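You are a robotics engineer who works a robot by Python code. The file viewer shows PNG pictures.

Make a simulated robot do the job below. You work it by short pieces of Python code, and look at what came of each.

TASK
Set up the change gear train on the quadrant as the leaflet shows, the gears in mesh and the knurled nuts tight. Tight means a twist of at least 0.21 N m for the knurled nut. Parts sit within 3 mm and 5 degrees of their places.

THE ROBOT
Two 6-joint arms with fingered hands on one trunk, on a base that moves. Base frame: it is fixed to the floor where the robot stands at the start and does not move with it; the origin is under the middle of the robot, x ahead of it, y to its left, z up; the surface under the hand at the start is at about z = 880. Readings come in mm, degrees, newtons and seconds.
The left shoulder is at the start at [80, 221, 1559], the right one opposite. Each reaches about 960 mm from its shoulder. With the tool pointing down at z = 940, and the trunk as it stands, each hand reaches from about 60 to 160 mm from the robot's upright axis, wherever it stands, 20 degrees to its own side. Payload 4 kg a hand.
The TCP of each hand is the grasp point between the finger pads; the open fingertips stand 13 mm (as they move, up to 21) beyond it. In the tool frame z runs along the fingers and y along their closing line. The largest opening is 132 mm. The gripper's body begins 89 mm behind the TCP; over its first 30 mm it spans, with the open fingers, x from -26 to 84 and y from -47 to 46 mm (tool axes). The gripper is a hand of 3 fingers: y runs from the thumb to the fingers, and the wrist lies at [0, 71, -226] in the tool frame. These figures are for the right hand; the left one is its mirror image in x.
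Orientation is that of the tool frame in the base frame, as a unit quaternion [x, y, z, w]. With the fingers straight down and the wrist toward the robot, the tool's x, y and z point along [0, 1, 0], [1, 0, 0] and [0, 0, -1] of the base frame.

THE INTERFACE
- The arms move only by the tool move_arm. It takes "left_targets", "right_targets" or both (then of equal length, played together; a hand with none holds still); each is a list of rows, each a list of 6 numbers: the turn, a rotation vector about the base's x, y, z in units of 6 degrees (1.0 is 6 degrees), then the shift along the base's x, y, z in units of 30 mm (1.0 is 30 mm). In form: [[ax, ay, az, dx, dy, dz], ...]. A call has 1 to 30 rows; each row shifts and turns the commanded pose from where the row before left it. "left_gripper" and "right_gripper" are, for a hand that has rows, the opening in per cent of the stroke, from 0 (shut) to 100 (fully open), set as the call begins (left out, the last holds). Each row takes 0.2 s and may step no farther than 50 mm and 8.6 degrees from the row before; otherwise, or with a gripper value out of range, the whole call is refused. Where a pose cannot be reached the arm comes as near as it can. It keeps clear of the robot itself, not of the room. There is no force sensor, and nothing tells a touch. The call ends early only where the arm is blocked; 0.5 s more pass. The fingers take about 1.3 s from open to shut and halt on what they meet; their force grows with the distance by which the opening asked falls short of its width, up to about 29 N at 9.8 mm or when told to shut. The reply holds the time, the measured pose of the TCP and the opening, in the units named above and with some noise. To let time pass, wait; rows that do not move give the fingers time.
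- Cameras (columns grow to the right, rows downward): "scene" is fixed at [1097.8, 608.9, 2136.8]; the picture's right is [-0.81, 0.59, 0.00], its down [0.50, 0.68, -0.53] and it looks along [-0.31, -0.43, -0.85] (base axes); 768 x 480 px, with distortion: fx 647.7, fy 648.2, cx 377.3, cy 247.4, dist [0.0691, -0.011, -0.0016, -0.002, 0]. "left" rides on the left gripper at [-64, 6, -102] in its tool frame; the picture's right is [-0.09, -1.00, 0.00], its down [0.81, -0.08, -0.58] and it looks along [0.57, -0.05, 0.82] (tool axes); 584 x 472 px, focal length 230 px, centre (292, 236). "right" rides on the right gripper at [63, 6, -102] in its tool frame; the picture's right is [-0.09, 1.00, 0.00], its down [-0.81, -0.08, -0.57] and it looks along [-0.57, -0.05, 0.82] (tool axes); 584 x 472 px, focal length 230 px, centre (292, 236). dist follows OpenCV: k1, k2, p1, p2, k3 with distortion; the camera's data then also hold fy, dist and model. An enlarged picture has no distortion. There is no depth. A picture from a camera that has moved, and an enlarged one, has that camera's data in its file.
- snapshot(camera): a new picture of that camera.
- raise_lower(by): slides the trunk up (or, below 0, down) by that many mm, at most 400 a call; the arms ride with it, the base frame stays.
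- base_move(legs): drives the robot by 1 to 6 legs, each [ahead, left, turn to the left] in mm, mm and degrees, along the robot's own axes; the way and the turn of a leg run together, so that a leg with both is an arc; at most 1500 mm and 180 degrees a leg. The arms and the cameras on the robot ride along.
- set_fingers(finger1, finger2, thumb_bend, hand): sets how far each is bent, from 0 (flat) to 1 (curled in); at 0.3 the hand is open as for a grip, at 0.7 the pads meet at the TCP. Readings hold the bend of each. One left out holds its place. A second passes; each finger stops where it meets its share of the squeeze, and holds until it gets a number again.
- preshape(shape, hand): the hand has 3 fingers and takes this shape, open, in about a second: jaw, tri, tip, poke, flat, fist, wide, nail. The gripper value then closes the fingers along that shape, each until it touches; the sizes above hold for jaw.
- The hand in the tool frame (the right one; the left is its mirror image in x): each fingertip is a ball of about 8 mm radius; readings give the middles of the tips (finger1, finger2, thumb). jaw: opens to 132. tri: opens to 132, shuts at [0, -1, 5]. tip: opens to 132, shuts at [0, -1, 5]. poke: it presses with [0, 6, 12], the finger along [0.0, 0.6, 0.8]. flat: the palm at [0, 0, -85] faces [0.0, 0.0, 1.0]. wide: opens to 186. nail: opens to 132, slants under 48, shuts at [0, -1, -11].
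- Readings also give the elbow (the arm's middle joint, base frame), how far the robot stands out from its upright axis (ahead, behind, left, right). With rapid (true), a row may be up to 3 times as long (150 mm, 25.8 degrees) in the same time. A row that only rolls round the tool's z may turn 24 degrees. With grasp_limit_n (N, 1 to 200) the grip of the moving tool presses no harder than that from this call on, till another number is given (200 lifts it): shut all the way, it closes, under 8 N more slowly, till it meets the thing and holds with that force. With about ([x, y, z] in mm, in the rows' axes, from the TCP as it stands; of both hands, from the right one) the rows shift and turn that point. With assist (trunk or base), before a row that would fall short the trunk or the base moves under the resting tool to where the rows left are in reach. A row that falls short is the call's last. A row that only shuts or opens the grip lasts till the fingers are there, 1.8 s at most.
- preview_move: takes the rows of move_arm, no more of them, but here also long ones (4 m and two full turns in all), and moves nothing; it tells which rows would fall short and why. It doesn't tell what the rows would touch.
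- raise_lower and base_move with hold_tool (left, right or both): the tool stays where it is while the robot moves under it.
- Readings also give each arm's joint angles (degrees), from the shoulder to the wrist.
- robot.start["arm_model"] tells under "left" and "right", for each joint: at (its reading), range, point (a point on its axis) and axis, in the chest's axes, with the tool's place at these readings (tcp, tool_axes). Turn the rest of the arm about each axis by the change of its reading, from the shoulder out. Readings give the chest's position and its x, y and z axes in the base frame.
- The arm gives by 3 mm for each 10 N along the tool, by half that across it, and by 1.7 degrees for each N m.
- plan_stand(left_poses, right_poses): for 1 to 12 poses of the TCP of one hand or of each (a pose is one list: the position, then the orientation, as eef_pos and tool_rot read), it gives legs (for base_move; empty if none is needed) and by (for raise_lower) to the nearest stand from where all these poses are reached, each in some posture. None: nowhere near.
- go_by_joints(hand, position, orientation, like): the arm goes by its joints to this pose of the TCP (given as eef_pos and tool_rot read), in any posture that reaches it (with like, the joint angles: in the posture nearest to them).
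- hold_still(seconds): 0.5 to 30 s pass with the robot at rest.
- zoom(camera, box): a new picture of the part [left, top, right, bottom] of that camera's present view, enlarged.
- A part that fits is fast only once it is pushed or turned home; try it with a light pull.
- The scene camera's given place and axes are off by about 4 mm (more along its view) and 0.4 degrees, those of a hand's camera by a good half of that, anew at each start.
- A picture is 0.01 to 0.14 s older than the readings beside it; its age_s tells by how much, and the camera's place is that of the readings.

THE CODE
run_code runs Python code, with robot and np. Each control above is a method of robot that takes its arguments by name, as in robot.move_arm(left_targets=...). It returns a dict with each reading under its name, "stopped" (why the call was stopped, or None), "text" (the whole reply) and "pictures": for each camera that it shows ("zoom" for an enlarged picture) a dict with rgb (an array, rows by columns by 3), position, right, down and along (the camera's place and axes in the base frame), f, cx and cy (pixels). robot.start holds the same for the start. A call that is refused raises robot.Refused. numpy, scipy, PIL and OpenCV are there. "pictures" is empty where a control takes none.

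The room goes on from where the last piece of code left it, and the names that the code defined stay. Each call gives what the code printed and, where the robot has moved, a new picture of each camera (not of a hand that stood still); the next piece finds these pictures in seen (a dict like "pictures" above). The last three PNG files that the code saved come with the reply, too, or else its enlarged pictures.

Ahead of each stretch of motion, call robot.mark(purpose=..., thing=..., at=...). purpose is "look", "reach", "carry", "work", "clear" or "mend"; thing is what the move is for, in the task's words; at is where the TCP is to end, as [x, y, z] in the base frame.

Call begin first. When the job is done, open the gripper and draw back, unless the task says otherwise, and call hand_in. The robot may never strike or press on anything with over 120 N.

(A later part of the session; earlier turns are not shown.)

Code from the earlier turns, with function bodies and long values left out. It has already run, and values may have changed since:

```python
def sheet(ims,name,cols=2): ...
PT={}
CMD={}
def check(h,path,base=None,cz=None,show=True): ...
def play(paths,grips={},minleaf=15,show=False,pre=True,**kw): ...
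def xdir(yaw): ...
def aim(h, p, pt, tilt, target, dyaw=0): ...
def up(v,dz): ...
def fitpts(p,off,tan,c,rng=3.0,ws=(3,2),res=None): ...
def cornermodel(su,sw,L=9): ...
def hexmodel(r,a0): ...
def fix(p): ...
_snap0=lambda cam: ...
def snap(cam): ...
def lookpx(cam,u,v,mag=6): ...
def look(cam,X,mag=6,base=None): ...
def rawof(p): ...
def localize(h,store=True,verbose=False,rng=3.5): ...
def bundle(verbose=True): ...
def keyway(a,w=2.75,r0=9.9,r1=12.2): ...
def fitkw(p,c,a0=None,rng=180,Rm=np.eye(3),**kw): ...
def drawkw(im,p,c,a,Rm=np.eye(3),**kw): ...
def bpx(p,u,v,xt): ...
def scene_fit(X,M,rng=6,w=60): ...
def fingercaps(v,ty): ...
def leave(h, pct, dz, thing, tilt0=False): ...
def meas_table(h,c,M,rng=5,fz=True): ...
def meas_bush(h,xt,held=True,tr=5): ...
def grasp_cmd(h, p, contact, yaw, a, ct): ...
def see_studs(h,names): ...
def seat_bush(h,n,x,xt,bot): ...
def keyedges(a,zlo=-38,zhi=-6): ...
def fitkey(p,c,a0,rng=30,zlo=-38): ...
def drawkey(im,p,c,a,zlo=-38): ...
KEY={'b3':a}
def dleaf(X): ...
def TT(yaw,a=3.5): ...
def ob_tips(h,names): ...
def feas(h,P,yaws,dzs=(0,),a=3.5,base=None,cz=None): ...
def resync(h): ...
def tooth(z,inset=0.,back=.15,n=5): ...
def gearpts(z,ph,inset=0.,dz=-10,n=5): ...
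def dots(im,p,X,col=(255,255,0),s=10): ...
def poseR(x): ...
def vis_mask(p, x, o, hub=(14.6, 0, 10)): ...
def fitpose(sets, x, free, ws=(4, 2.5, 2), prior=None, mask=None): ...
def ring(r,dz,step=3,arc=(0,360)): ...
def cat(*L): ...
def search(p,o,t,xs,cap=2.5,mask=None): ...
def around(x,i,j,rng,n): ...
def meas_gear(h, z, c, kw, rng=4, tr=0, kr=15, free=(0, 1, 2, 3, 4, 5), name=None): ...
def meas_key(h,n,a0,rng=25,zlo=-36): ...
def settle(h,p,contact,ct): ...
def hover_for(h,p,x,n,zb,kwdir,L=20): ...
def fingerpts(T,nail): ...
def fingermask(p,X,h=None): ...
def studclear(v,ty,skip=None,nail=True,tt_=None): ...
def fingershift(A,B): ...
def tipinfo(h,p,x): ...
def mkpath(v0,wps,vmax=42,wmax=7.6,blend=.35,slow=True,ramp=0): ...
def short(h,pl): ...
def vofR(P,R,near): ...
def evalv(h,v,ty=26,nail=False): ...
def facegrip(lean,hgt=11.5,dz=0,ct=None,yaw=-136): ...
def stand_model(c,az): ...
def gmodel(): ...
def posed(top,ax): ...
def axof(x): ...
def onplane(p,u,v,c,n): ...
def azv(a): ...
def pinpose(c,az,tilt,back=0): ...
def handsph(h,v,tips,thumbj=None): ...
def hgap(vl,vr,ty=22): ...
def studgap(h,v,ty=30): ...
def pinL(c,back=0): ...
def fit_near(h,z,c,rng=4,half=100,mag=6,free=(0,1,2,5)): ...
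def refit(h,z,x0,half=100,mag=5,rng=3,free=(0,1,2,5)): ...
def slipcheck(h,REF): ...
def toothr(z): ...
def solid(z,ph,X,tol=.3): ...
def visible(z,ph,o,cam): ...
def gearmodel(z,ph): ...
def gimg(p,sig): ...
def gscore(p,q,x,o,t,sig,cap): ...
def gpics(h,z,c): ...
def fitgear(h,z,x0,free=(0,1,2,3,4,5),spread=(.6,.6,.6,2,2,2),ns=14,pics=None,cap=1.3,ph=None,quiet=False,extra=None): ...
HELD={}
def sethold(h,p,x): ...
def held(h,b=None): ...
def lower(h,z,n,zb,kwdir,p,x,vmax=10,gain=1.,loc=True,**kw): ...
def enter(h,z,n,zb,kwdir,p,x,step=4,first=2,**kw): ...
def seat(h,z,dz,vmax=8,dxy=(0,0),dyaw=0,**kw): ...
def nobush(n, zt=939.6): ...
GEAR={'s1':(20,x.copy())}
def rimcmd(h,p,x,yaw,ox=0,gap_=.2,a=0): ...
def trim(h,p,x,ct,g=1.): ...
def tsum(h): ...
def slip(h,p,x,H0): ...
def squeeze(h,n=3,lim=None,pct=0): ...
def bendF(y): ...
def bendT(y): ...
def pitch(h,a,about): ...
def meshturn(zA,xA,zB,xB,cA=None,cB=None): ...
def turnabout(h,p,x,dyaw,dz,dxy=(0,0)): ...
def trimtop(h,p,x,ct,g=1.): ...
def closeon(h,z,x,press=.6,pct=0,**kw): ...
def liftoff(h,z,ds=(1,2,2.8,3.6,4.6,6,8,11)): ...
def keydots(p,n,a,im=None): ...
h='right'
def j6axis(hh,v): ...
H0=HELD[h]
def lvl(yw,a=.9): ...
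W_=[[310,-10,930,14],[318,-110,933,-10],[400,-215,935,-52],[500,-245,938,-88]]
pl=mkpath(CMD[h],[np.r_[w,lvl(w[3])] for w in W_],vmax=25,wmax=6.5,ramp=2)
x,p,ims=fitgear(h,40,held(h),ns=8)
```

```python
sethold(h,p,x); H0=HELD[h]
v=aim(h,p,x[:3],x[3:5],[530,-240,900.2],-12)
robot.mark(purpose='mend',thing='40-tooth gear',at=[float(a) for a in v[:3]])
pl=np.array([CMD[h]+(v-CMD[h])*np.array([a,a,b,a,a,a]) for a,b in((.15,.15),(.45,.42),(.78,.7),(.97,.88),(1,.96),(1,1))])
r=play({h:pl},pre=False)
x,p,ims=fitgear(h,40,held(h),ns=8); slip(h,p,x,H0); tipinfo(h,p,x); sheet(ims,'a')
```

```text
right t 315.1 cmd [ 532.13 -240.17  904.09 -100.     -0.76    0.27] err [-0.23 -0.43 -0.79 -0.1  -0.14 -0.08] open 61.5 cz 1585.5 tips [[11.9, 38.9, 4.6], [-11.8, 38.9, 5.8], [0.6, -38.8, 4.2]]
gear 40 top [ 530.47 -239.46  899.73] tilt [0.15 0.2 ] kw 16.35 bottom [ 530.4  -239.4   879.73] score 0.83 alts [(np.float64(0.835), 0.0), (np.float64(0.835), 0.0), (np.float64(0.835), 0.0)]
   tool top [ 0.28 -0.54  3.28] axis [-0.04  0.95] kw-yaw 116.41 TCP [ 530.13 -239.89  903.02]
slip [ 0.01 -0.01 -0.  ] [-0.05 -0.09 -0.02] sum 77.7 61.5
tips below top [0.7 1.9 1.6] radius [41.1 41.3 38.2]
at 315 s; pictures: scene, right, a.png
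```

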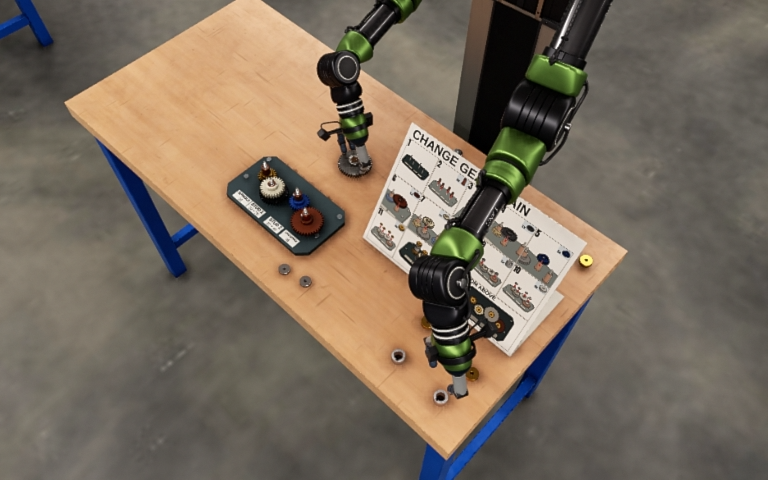

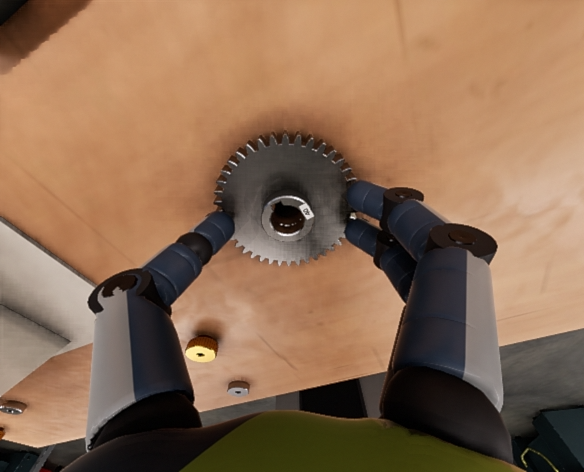

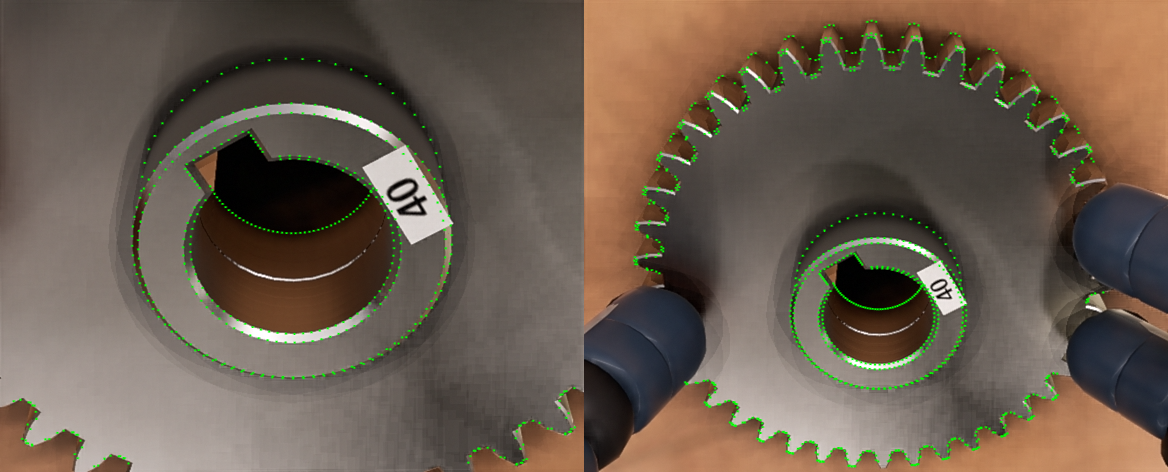

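```python
v=up(CMD[h],-1.3)
r=play({h:np.array([CMD[h],v])},{h:49.5},pre=False)
x,p,ims=fitgear(h,40,x,ns=8); tipinfo(h,p,x)
```

```text
right t 316.2 cmd [ 532.13 -240.17  902.79 -100.     -0.76    0.27] err [-1.53  0.47  0.31 -0.1  -0.04 -0.2 ] open 66.0 cz 1585.6 tips [[11.7, 39.7, 4.9], [-11.8, 41.4, 5.1], [0.3, -43.1, 4.1]]
gear 40 top [ 530.42 -238.73  900.87] tilt [ 0.03 -0.  ] kw 16.45 bottom [ 530.42 -238.72  880.87] score 0.85 alts [(np.float64(0.849), 0.0), (np.float64(0.849), 0.0), (np.float64(0.849), 0.0)]
   tool top [-0.06 -0.6   2.74] axis [-0.16  0.87] kw-yaw 116.46 TCP [ 530.39 -239.29  903.61]
tips below top [1.6 1.7 2. ] radius [42.  43.6 42.5]
at 316 s; pictures: scene, right, 1645_zoom.png, 1646_zoom.png
```

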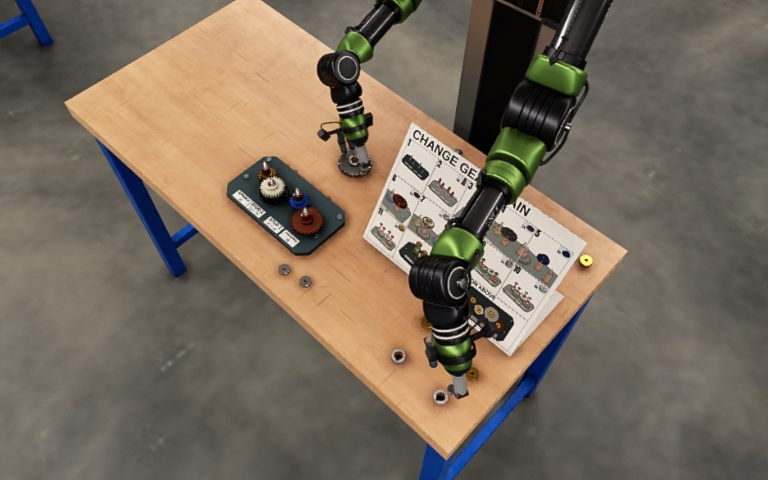

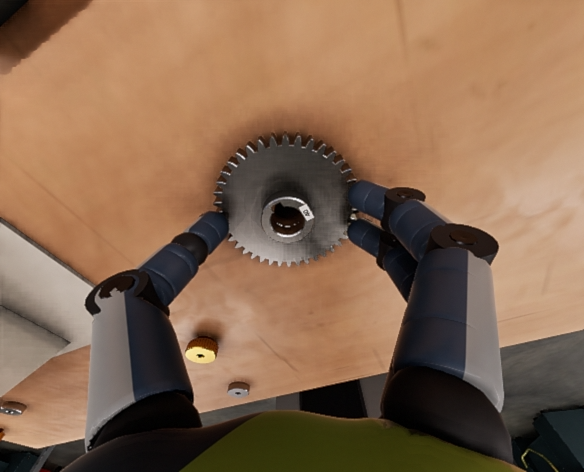

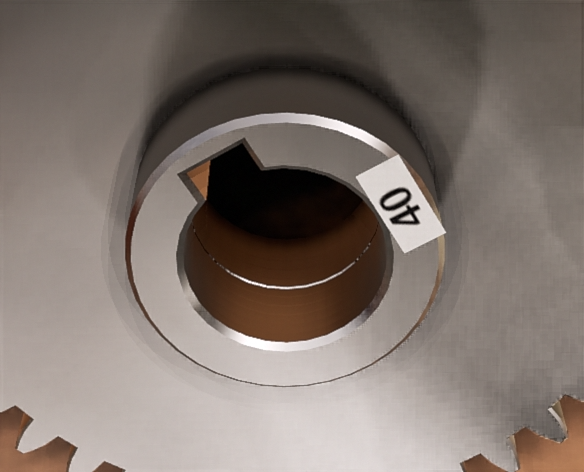

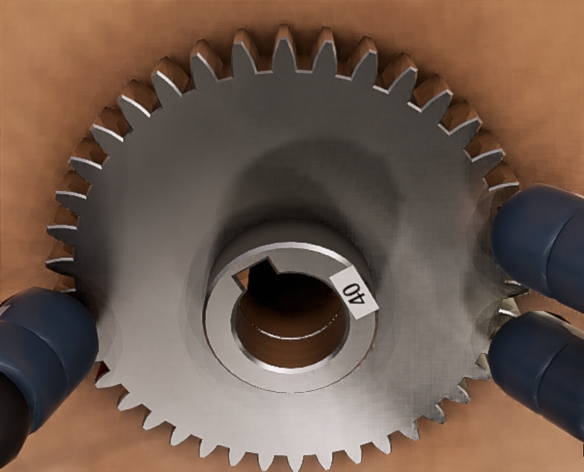

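```python
x,p,ims=closeon(h,40,x,press=1.8); sheet(ims,'a')
```

```text
right t 317.4 cmd [ 532.13 -240.17  900.99 -100.     -0.76    0.27] err [-0.83  1.27  1.01 -0.1  -0.14 -0.08] open 61.7 cz 1586.6 tips [[11.7, 39.7, 4.9], [-11.6, 39.5, 5.2], [0.0, -38.0, 4.5]]
sum 77.6
gear 40 top [ 530.75 -239.48  900.6 ] tilt [ 0.12 -0.04] kw 16.29 bottom [ 530.77 -239.44  880.6 ] score 0.84 alts [(np.float64(0.838), 0.0), (np.float64(0.838), 0.0), (np.float64(0.838), 0.0)]
   tool top [-0.35  0.25  2.61] axis [-0.18  0.96] kw-yaw 116.49 TCP [ 531.15 -239.26  903.21]
tips below top [1.7 1.9 2.5] radius [41.3 40.9 38.2]
at 317 s; pictures: scene, right, a.png
```

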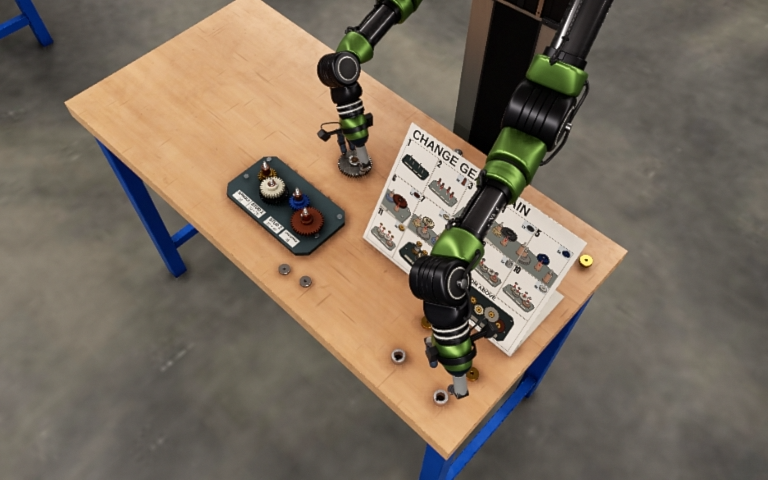

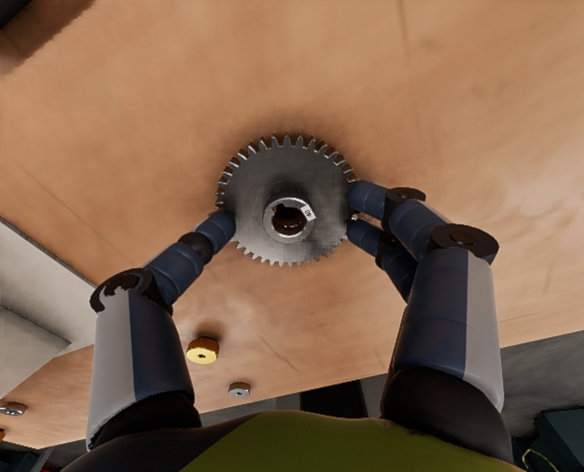

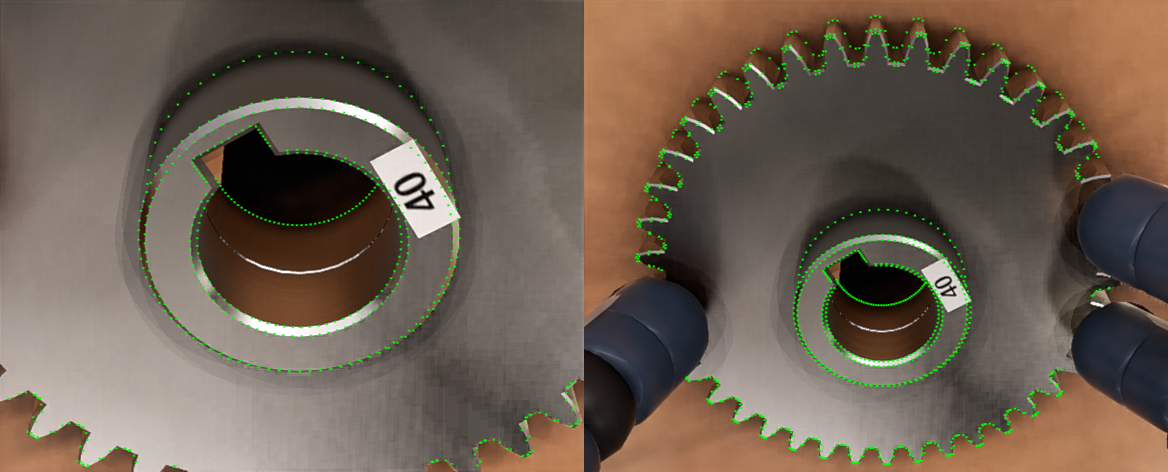

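```python
H0=HELD[h]; KEY['s3']=-29.3
v=hover_for(h,p,x,'s3',968,KEY['s3']+2); print(v)
robot.mark(purpose='carry',thing='40-tooth gear',at=[float(PT['s3'][0]),float(PT['s3'][1]),941.])
a_=np.array([up(CMD[h],d) for d in (1.5,3.5,7,14)])
pl=mkpath(a_[-1],[np.r_[560,-236,965,-111,lvl(-111)],np.r_[640,-222,993,-130,lvl(-130)],v],vmax=28,wmax=6.5,ramp=2)
pl=np.r_[a_,pl]; short(h,pl); print(pl[:,:4].round(0))
r=play({h:pl})
localize(h); x,p,ims=fitgear(h,40,held(h),ns=8); slip(h,p,x,H0)
bot=x[:3]+poseR(x)@[0,0,-20]; print(bot-PT['s3'])
sheet(ims,'a')
```

```text
[ 712.31 -212.58  988.39 -143.59   -0.42    0.84]
14 rows; min margin 13 min leaf 97 gap 342
[[ 532. -240.  902. -100.]
 [ 532. -240.  904. -100.]
 [ 532. -240.  908. -100.]
 [ 532. -240.  915. -100.]
 [ 536. -240.  923. -102.]
 [ 545. -238.  938. -105.]
 [ 560. -236.  960. -110.]
 [ 583. -232.  973. -116.]
 [ 608. -228.  982. -122.]
 [ 633. -223.  989. -128.]
 [ 659. -219.  992. -134.]
 [ 686. -216.  990. -139.]
 [ 703. -214.  989. -142.]
 [ 712. -213.  988. -144.]]
right t 320.8 cmd [ 712.31 -212.58  988.39 -143.59   -0.42    0.84] err [-4.11 -1.22 -0.89 -0.06  0.02 -0.12] open 61.7 cz 1586.1 tips [[11.7, 39.7, 4.9], [-11.6, 39.5, 5.2], [0.0, -38.0, 4.5]]
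localize right n 10 dv [ 0.09 -1.61 -0.91  0.05  0.   -0.  ] px {'l1a': 0.1, 'l1b': 0.1, 'l2a': 0.0, 'l2b': 0.2, 'l2c': 0.1, 'l2d': 0.1, 'l4c': 0.3, 'l4d': 0.3, 'l4a': 0.3, 'l4b': 0.0}
gear 40 top [ 707.49 -214.89  986.03] tilt [ 0.13 -0.22] kw -27.26 bottom [ 707.56 -214.84  966.03] score 0.84 alts [(np.float64(0.839), 0.0), (np.float64(0.839), 0.0), (np.float64(0.839), 0.0)]
   tool top [-0.3   0.48  2.78] axis [-0.16  1.05] kw-yaw 116.49 TCP [ 708.09 -214.83  988.8 ]
slip [0.05 0.24 0.17] [ 0.1  -0.01  0.  ] sum 77.6 61.7
[-3.32 -3.28  8.86]
at 321 s; pictures: scene, right, a.png
```

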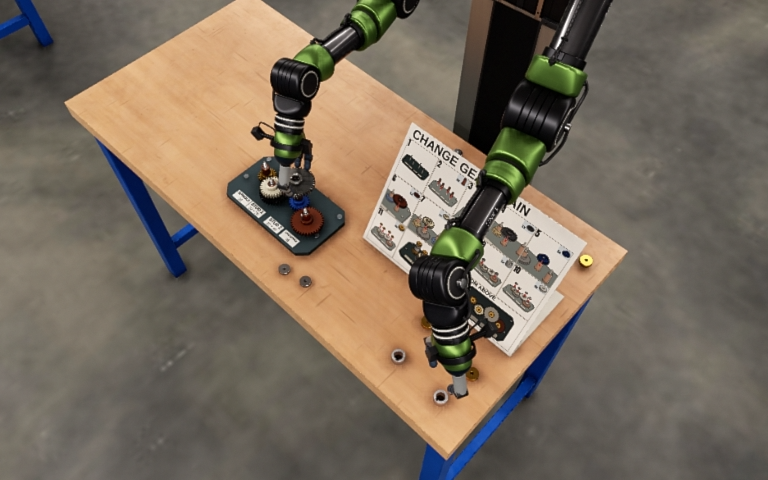

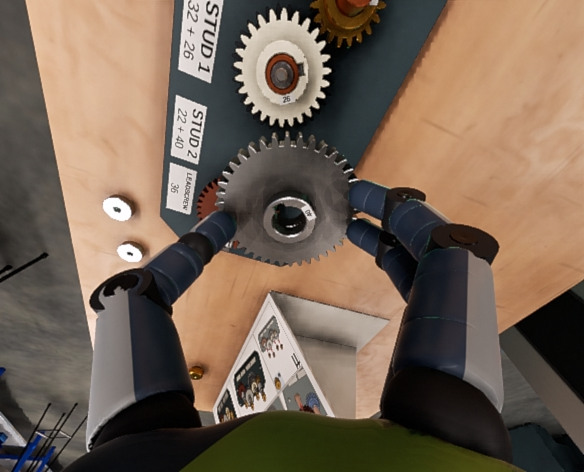

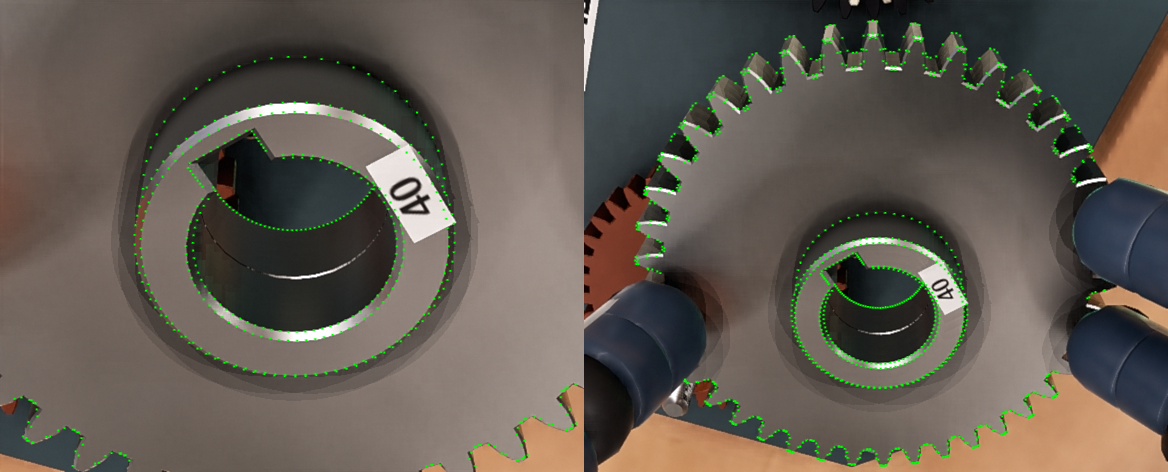

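```python
sethold(h,p,x)
y_,_,_=fitgear(h,26,np.r_[PT['s2'][:2],938.5,0,0,-136.5],ns=6,extra=nobush('s2')); GEAR['s2u']=(26,y_)
x,p,ims=enter(h,40,'s3',942,KEY['s3'],p,x,step=8,first=5,extra=nobush('s3')); slip(h,p,x,H0)
e=meshturn(26,GEAR['s2u'][1],40,x,PT['s2'][:2],PT['s3'][:2])
sheet(ims,'a')
```

```text
gear 26 top [ 743.85 -269.46  938.87] tilt [-0.3  -0.64] kw -136.45 bottom [ 744.07 -269.57  918.87] score 0.79 alts [(np.float64(0.792), 0.0), (np.float64(0.792), 0.0), (np.float64(0.792), 0.0)]
   tool top [65.33  2.77 49.82] axis [-0.76  1.14] kw-yaw 7.31 TCP [ 708.09 -214.83  988.8 ]
right t 322.2 cmd [ 715.72 -209.27  964.35 -145.62   -0.51    1.07] err [-1.92 -1.73 -0.55  0.19 -0.34  0.02] open 61.7 cz 1586.1 tips [[11.7, 39.7, 4.9], [-11.6, 39.5, 5.2], [0.0, -38.0, 4.5]]
localize right n 11 dv [ 0.4  -1.77 -2.2   0.04 -0.01 -0.01] px {'l1a': 0.1, 'l1b': 0.1, 'l2a': 0.3, 'l2b': 0.1, 'l2c': 0.2, 'l2d': 0.1, 'l4c': 0.2, 'l4d': 0.5, 'l4a': 0.3, 'l4b': 0.3, 'bolt3': 0.4}
gear 40 top [ 713.11 -211.64  960.65] tilt [-0.21  0.31] kw -29.00 bottom [ 713.   -211.71  940.65] score 0.87 alts [(np.float64(0.866), 0.0), (np.float64(0.866), 0.0), (np.float64(0.866), 0.0)]
   tool top [-0.33  0.47  2.92] axis [0.04 1.02] kw-yaw 116.47 TCP [ 713.75 -211.6   963.56]
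offset bottom [ 2.11 -0.15] top [ 2.22 -0.08] z 940.7
slip [0.02 0.22 0.31] [ 0.06 -0.21  0.02] sum 77.6 61.7
centre distance 66.16 line 119.85 turn -3.57 (pitch 9.00)
at 322 s; pictures: scene, right, a.png
```

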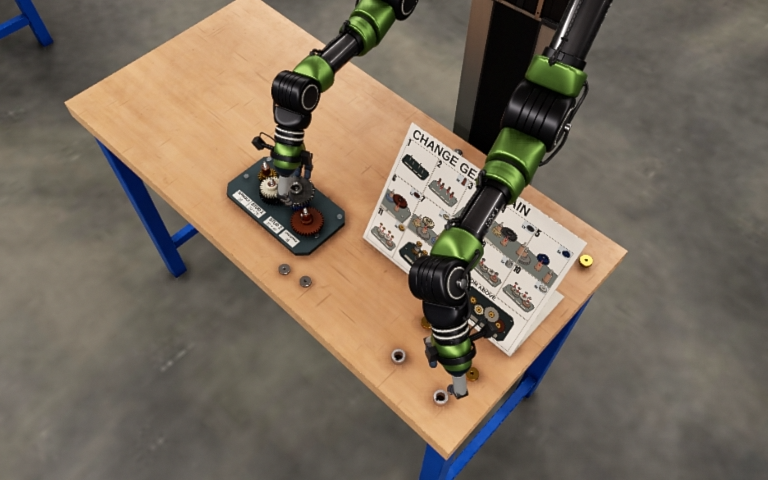

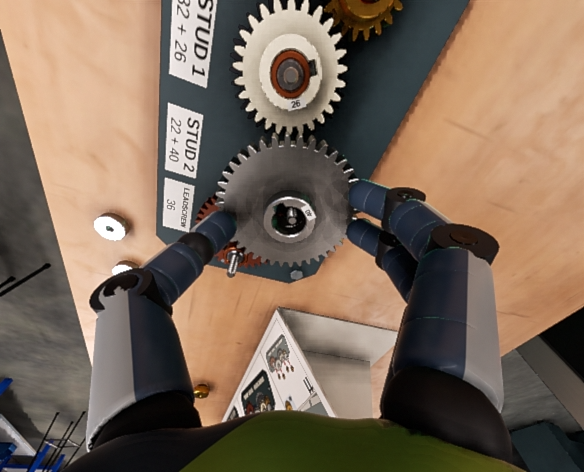

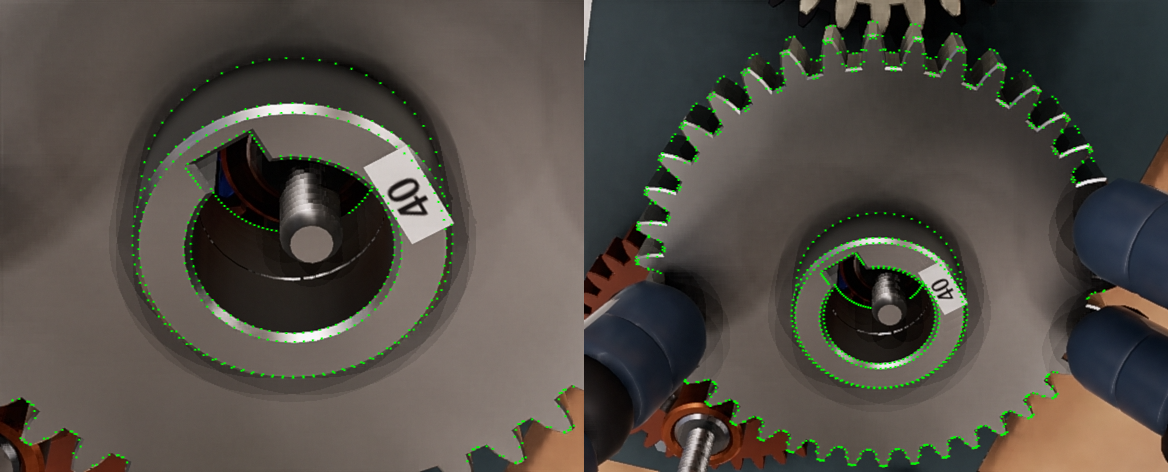

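```python
sethold(h,p,x)
x,p,ims=lower(h,40,'s3',940.3,KEY['s3'],p,x,vmax=8,gain=1.05,extra=nobush('s3')); slip(h,p,x,H0)
sheet(ims,'a')
```

```text
right t 322.7 cmd [ 713.37 -209.2   964.01 -145.92   -0.3     0.76] err [-1.67 -0.8  -1.81  0.13  0.06  0.01] open 61.7 cz 1586.1 tips [[11.7, 39.7, 4.9], [-11.6, 39.5, 5.2], [0.0, -38.0, 4.5]]
localize right n 10 dv [-0.07 -1.67 -0.94  0.03 -0.05  0.04] px {'l1a': 0.3, 'l1b': 0.0, 'l2a': 0.2, 'l2b': 0.1, 'l2c': 0.2, 'l2d': 0.1, 'l4c': 0.1, 'l4d': 0.6, 'l4a': 0.1, 'l4b': 0.2}
gear 40 top [ 712.02 -211.46  960.88] tilt [0.24 0.1 ] kw -29.43 bottom [ 711.98 -211.37  940.88] score 0.86 alts [(np.float64(0.865), 0.0), (np.float64(0.864), 0.0), (np.float64(0.864), 0.0)]
   tool top [-0.32  0.48  2.89] axis [0.04 1.02] kw-yaw 116.50 TCP [ 712.65 -211.43  963.76]
offset bottom [1.09 0.19] top [1.13 0.11] z 940.9
slip [0.03 0.24 0.29] [ 0.06 -0.21 -0.01] sum 77.6 61.7
at 323 s; pictures: scene, a.png
```

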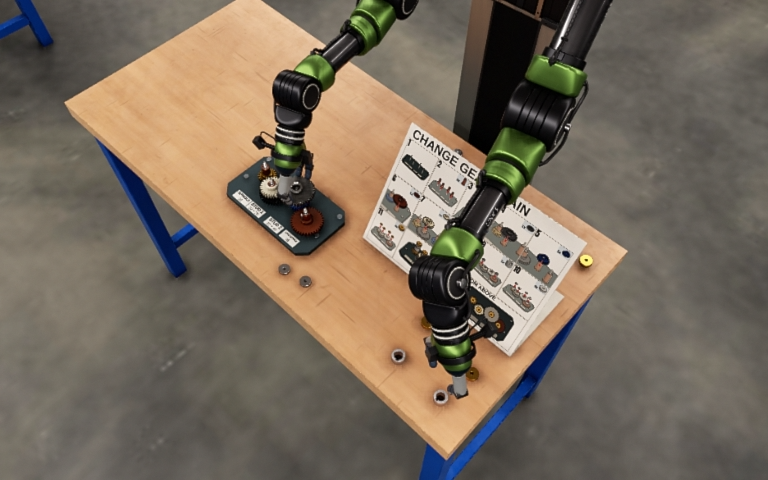

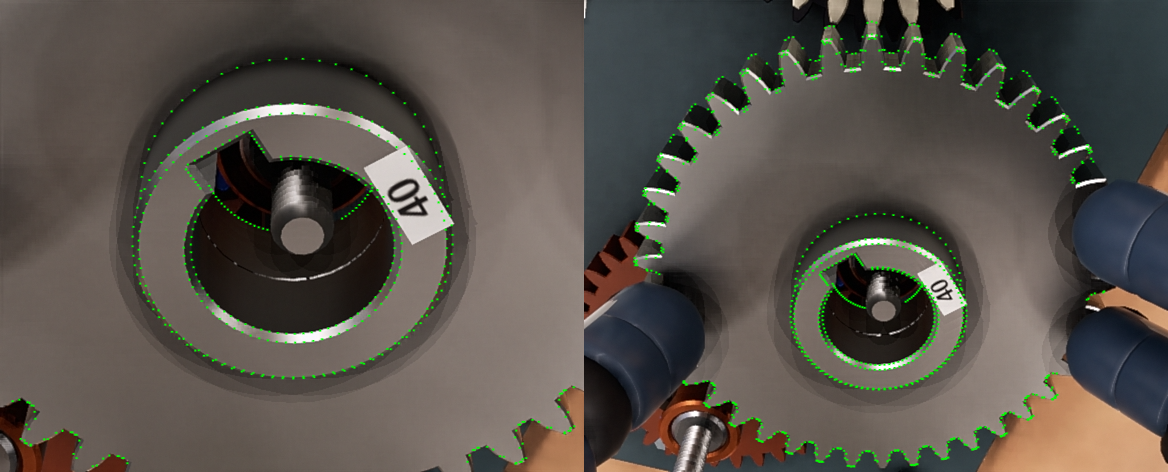

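```python
sethold(h,p,x)
x,p,ims=enter(h,40,'s3',932,KEY['s3'],p,x,step=3.,first=.8,extra=nobush('s3')); slip(h,p,x,H0)
y_,_,i2=fitgear(h,26,np.r_[PT['s2'][:2],938.5,0,0,-136.5],ns=6,free=(0,1,2,5),extra=nobush('s2')); GEAR['s2u']=(26,y_)
e=meshturn(26,GEAR['s2u'][1],40,x,PT['s2'][:2],PT['s3'][:2])
m=(PT['s2']*40+PT['s3']*26)/66; m[2]=930
sheet(ims+[look(h,m,6)['rgb']],'a')
```

```text
right t 323.9 cmd [ 712.24 -209.29  955.12 -145.8    -0.54    0.66] err [-1.24 -0.51  0.88  0.    0.3   0.11] open 61.7 cz 1586.1 tips [[11.7, 39.7, 4.9], [-11.6, 39.5, 5.2], [0.0, -38.0, 4.5]]
localize right n 10 dv [-0.37 -0.55 -0.84  0.04 -0.02 -0.01] px {'l1a': 0.1, 'l1b': 0.1, 'l2a': 0.2, 'l2b': 0.1, 'l2c': 0.1, 'l2d': 0.1, 'l4c': 0.3, 'l4d': 0.5, 'l4a': 0.2, 'l4b': 0.2}
gear 40 top [ 710.87 -210.83  953.53] tilt [-0.01 -0.16] kw -29.50 bottom [ 710.92 -210.83  933.53] score 0.88 alts [(np.float64(0.882), 0.0), (np.float64(0.882), 0.0), (np.float64(0.882), 0.0)]
   tool top [-0.36  0.57  2.89] axis [-0.2  1.1] kw-yaw 116.46 TCP [ 711.58 -210.79  956.4 ]
offset bottom [0.03 0.73] top [-0.02  0.73] z 933.5
slip [-0.01  0.32  0.28] [0.15 0.02 0.03] sum 77.6 61.7
gear 26 top [ 743.86 -269.47  938.58] tilt [0. 0.] kw -136.30 bottom [ 743.86 -269.47  918.58] score 0.81 alts [(np.float64(0.805), 0.0), (np.float64(0.805), 0.0), (np.float64(0.805), 0.0)]
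   tool top [66.72  5.79 17.8 ] axis [-0.1   0.98] kw-yaw 9.66 TCP [ 711.58 -210.79  956.4 ]
centre distance 66.16 line 119.85 turn -3.16 (pitch 9.00)
at 324 s; pictures: scene, right, a.png
```

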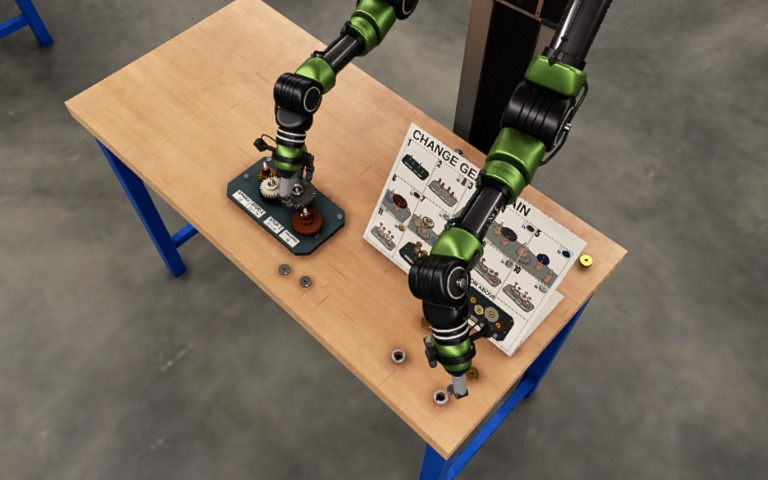

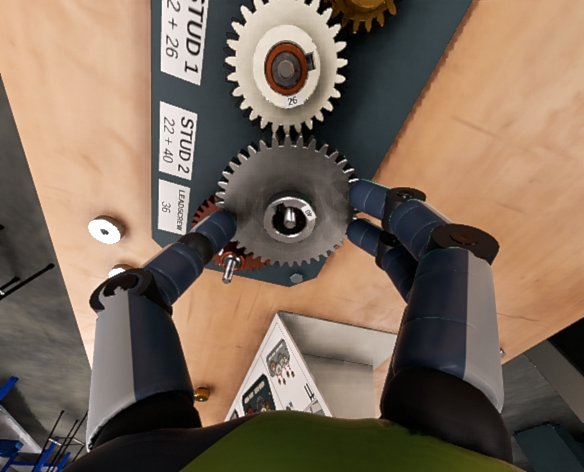

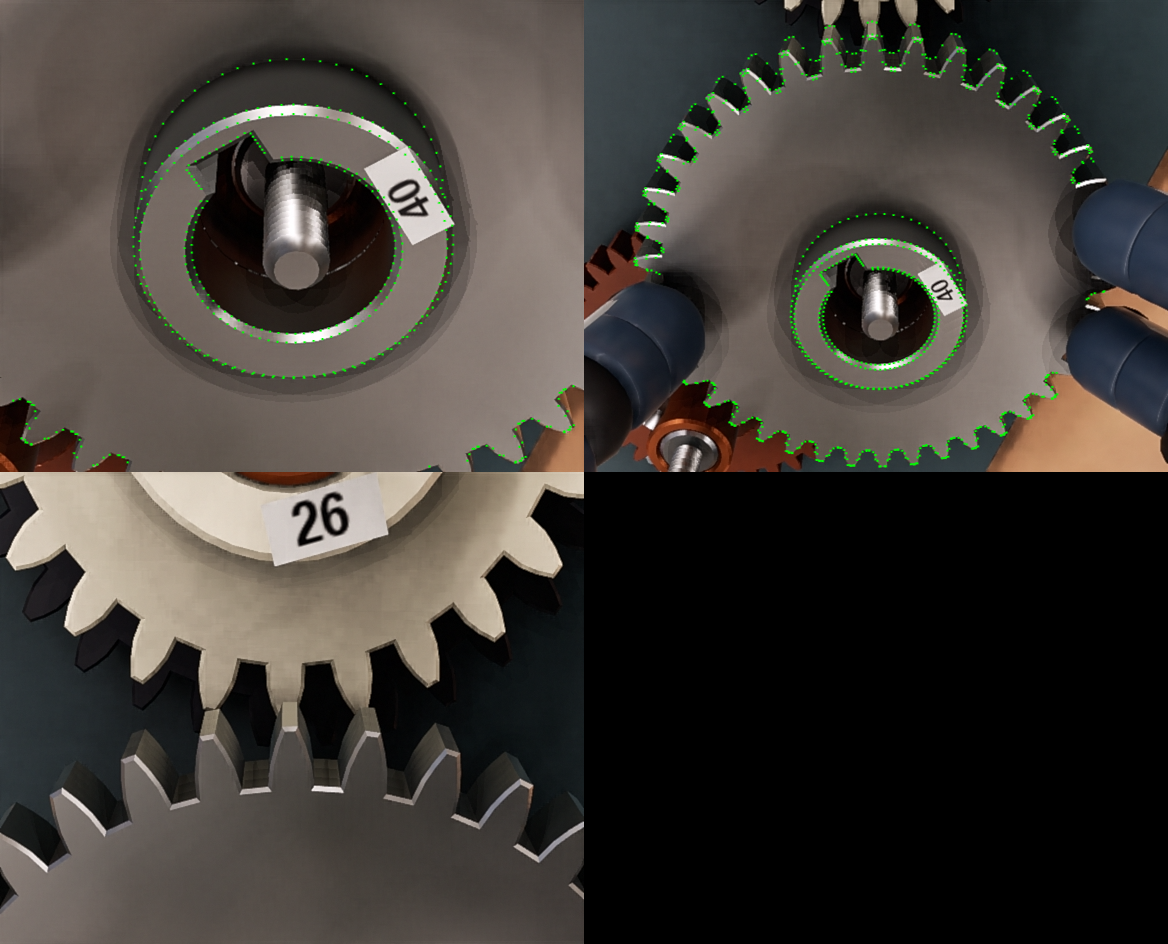

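```python
sethold(h,p,x)
v=turnabout(h,p,x,e+9,-2.3,dxy=(0,-.5))
r=play({h:mkpath(CMD[h],[v],vmax=3,wmax=3,slow=False)},pre=False)
localize(h)
x,p,ims=fitgear(h,40,held(h),ns=8,extra=nobush('s3')); slip(h,p,x,H0); print(x[:2]-PT['s3'][:2])
y_,_,i2=fitgear(h,26,np.r_[PT['s2'][:2],938.5,0,0,-136.5],ns=6,free=(0,1,2,5),extra=nobush('s2')); GEAR['s2u']=(26,y_)
e=meshturn(26,y_,40,x)
sheet(ims+[look(h,m,6)['rgb']],'a')
```

```text
right t 324.8 cmd [ 712.23 -209.72  952.82 -139.96   -0.6     0.6 ] err [-1.23 -0.68 -0.82 -0.2  -0.14  0.25] open 61.7 cz 1586.1 tips [[11.7, 39.7, 4.9], [-11.6, 39.5, 5.2], [0.0, -38.0, 4.5]]
localize right n 10 dv [-0.08 -0.29 -0.45 -0.   -0.03  0.01] px {'l1a': 0.0, 'l1b': 0.4, 'l2a': 0.3, 'l2b': 0.1, 'l2c': 0.1, 'l2d': 0.1, 'l4c': 0.2, 'l4d': 0.6, 'l4a': 0.3, 'l4b': 0.2}
gear 40 top [ 710.65 -211.39  949.5 ] tilt [ 0.04 -0.01] kw -23.67 bottom [ 710.65 -211.37  929.5 ] score 0.88 alts [(np.float64(0.878), 0.0), (np.float64(0.878), 0.0), (np.float64(0.878), 0.0)]
   tool top [-0.31  0.55  2.93] axis [0.02 1.11] kw-yaw 116.47 TCP [ 711.32 -211.24  952.42]
slip [0.04 0.31 0.33] [ 0.16 -0.2   0.02] sum 77.6 61.7
[-0.24  0.17]
gear 26 top [ 743.82 -269.47  938.37] tilt [0. 0.] kw -136.39 bottom [ 743.82 -269.47  918.37] score 0.81 alts [(np.float64(0.809), 0.0), (np.float64(0.809), 0.0), (np.float64(0.809), 0.0)]
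   tool top [65.53 12.11 14.27] axis [-0.01  1.08] kw-yaw 3.74 TCP [ 711.32 -211.24  952.42]
centre distance 66.89 line 119.73 turn -0.14 (pitch 9.00)
at 325 s; pictures: scene, right, a.png
```

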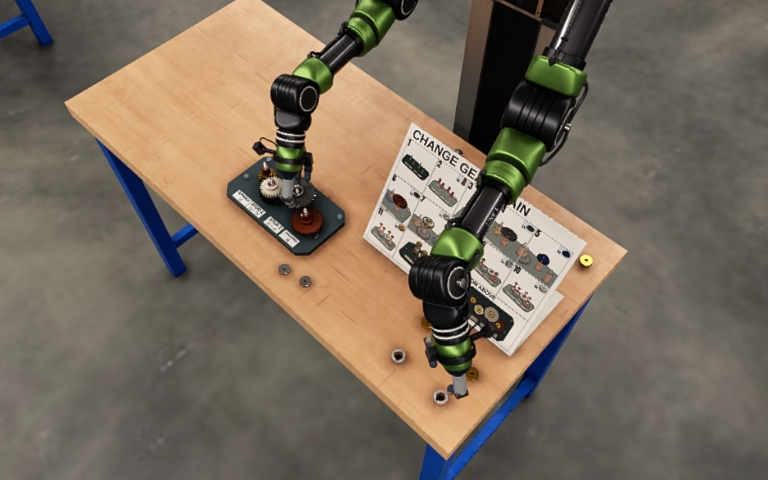

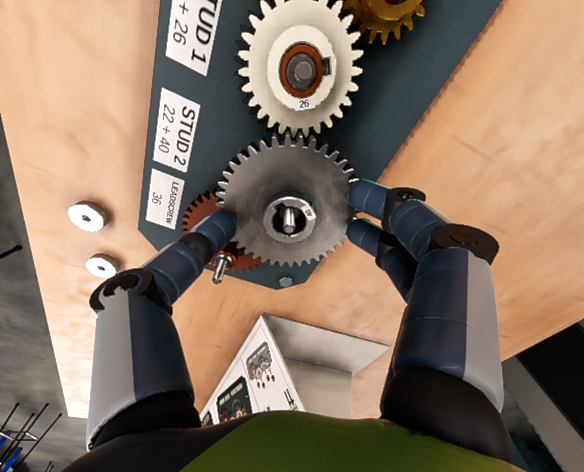

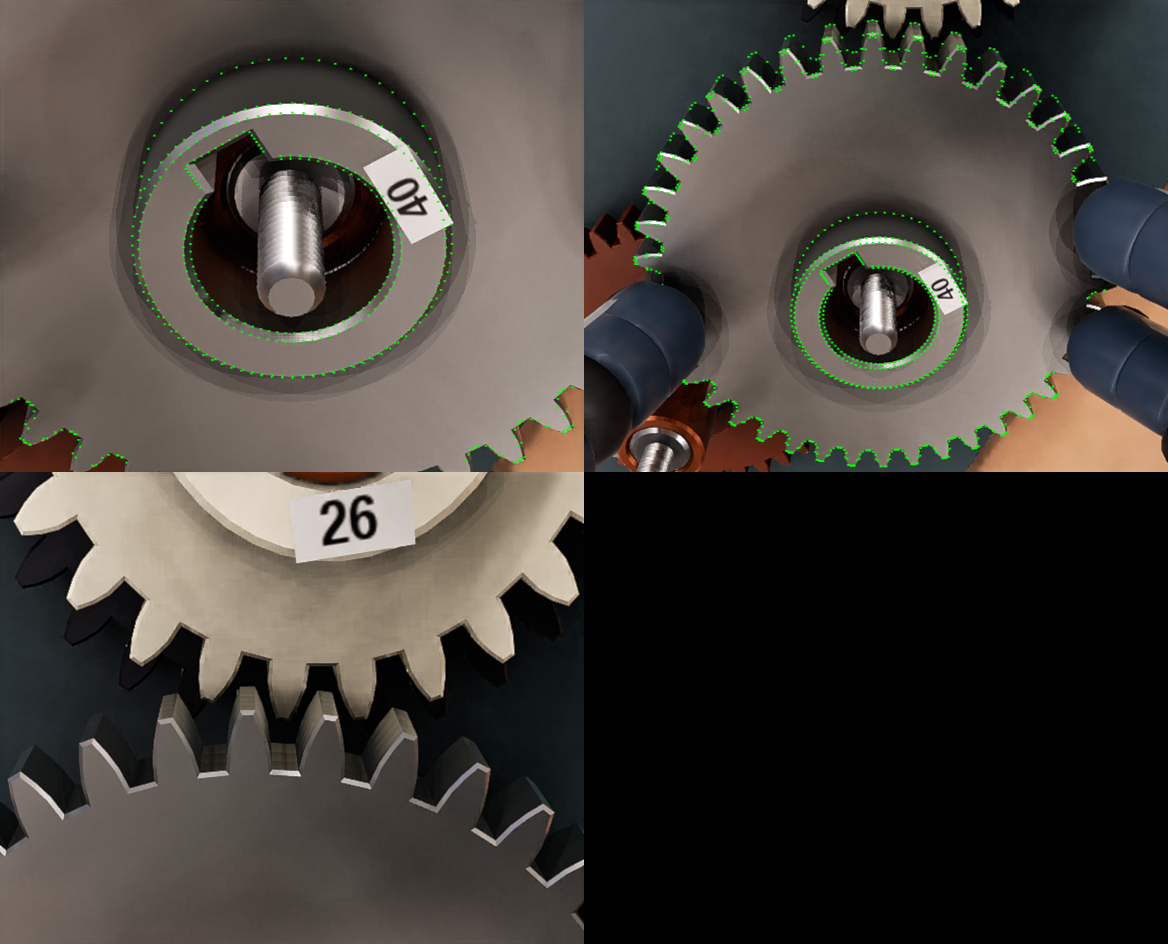

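```python
sethold(h,p,x)
x,p,ims=seat(h,40,-12.2,vmax=3.5,extra=nobush('s3')); slip(h,p,x,H0); print(x[:2]-PT['s3'][:2])
m[2]=928.6
sheet(ims+[look(h,m,6)['rgb']],'a')
```

```text
right t 326.1 cmd [ 712.23 -209.72  940.62 -139.96   -0.6     0.6 ] err [ 0.17 -2.18 -0.12 -0.2  -0.14  0.25] open 61.7 cz 1586.1 tips [[11.7, 39.7, 4.9], [-11.6, 39.5, 5.2], [0.0, -38.0, 4.5]]
localize right n 10 dv [-0.05 -1.95 -1.19  0.07  0.02 -0.03] px {'l1a': 0.1, 'l1b': 0.3, 'l2a': 0.2, 'l2b': 0.2, 'l2c': 0.3, 'l2d': 0.2, 'l4c': 0.4, 'l4d': 0.5, 'l4a': 0.5, 'l4b': 0.0}
gear 40 top [ 710.94 -212.06  938.46] tilt [ 0.   -0.01] kw -23.66 bottom [ 710.95 -212.06  918.46] score 0.87 alts [(np.float64(0.865), 0.0), (np.float64(0.865), 0.1), (np.float64(0.865), 0.1)]
   tool top [-0.27  0.58  2.8 ] axis [-0.08  1.11] kw-yaw 116.47 TCP [ 711.6  -211.86  941.25]
slip [0.08 0.33 0.19] [ 0.15 -0.1   0.02] sum 77.6 61.7
[ 0.05 -0.5 ]
at 326 s; pictures: scene, right, a.png
```

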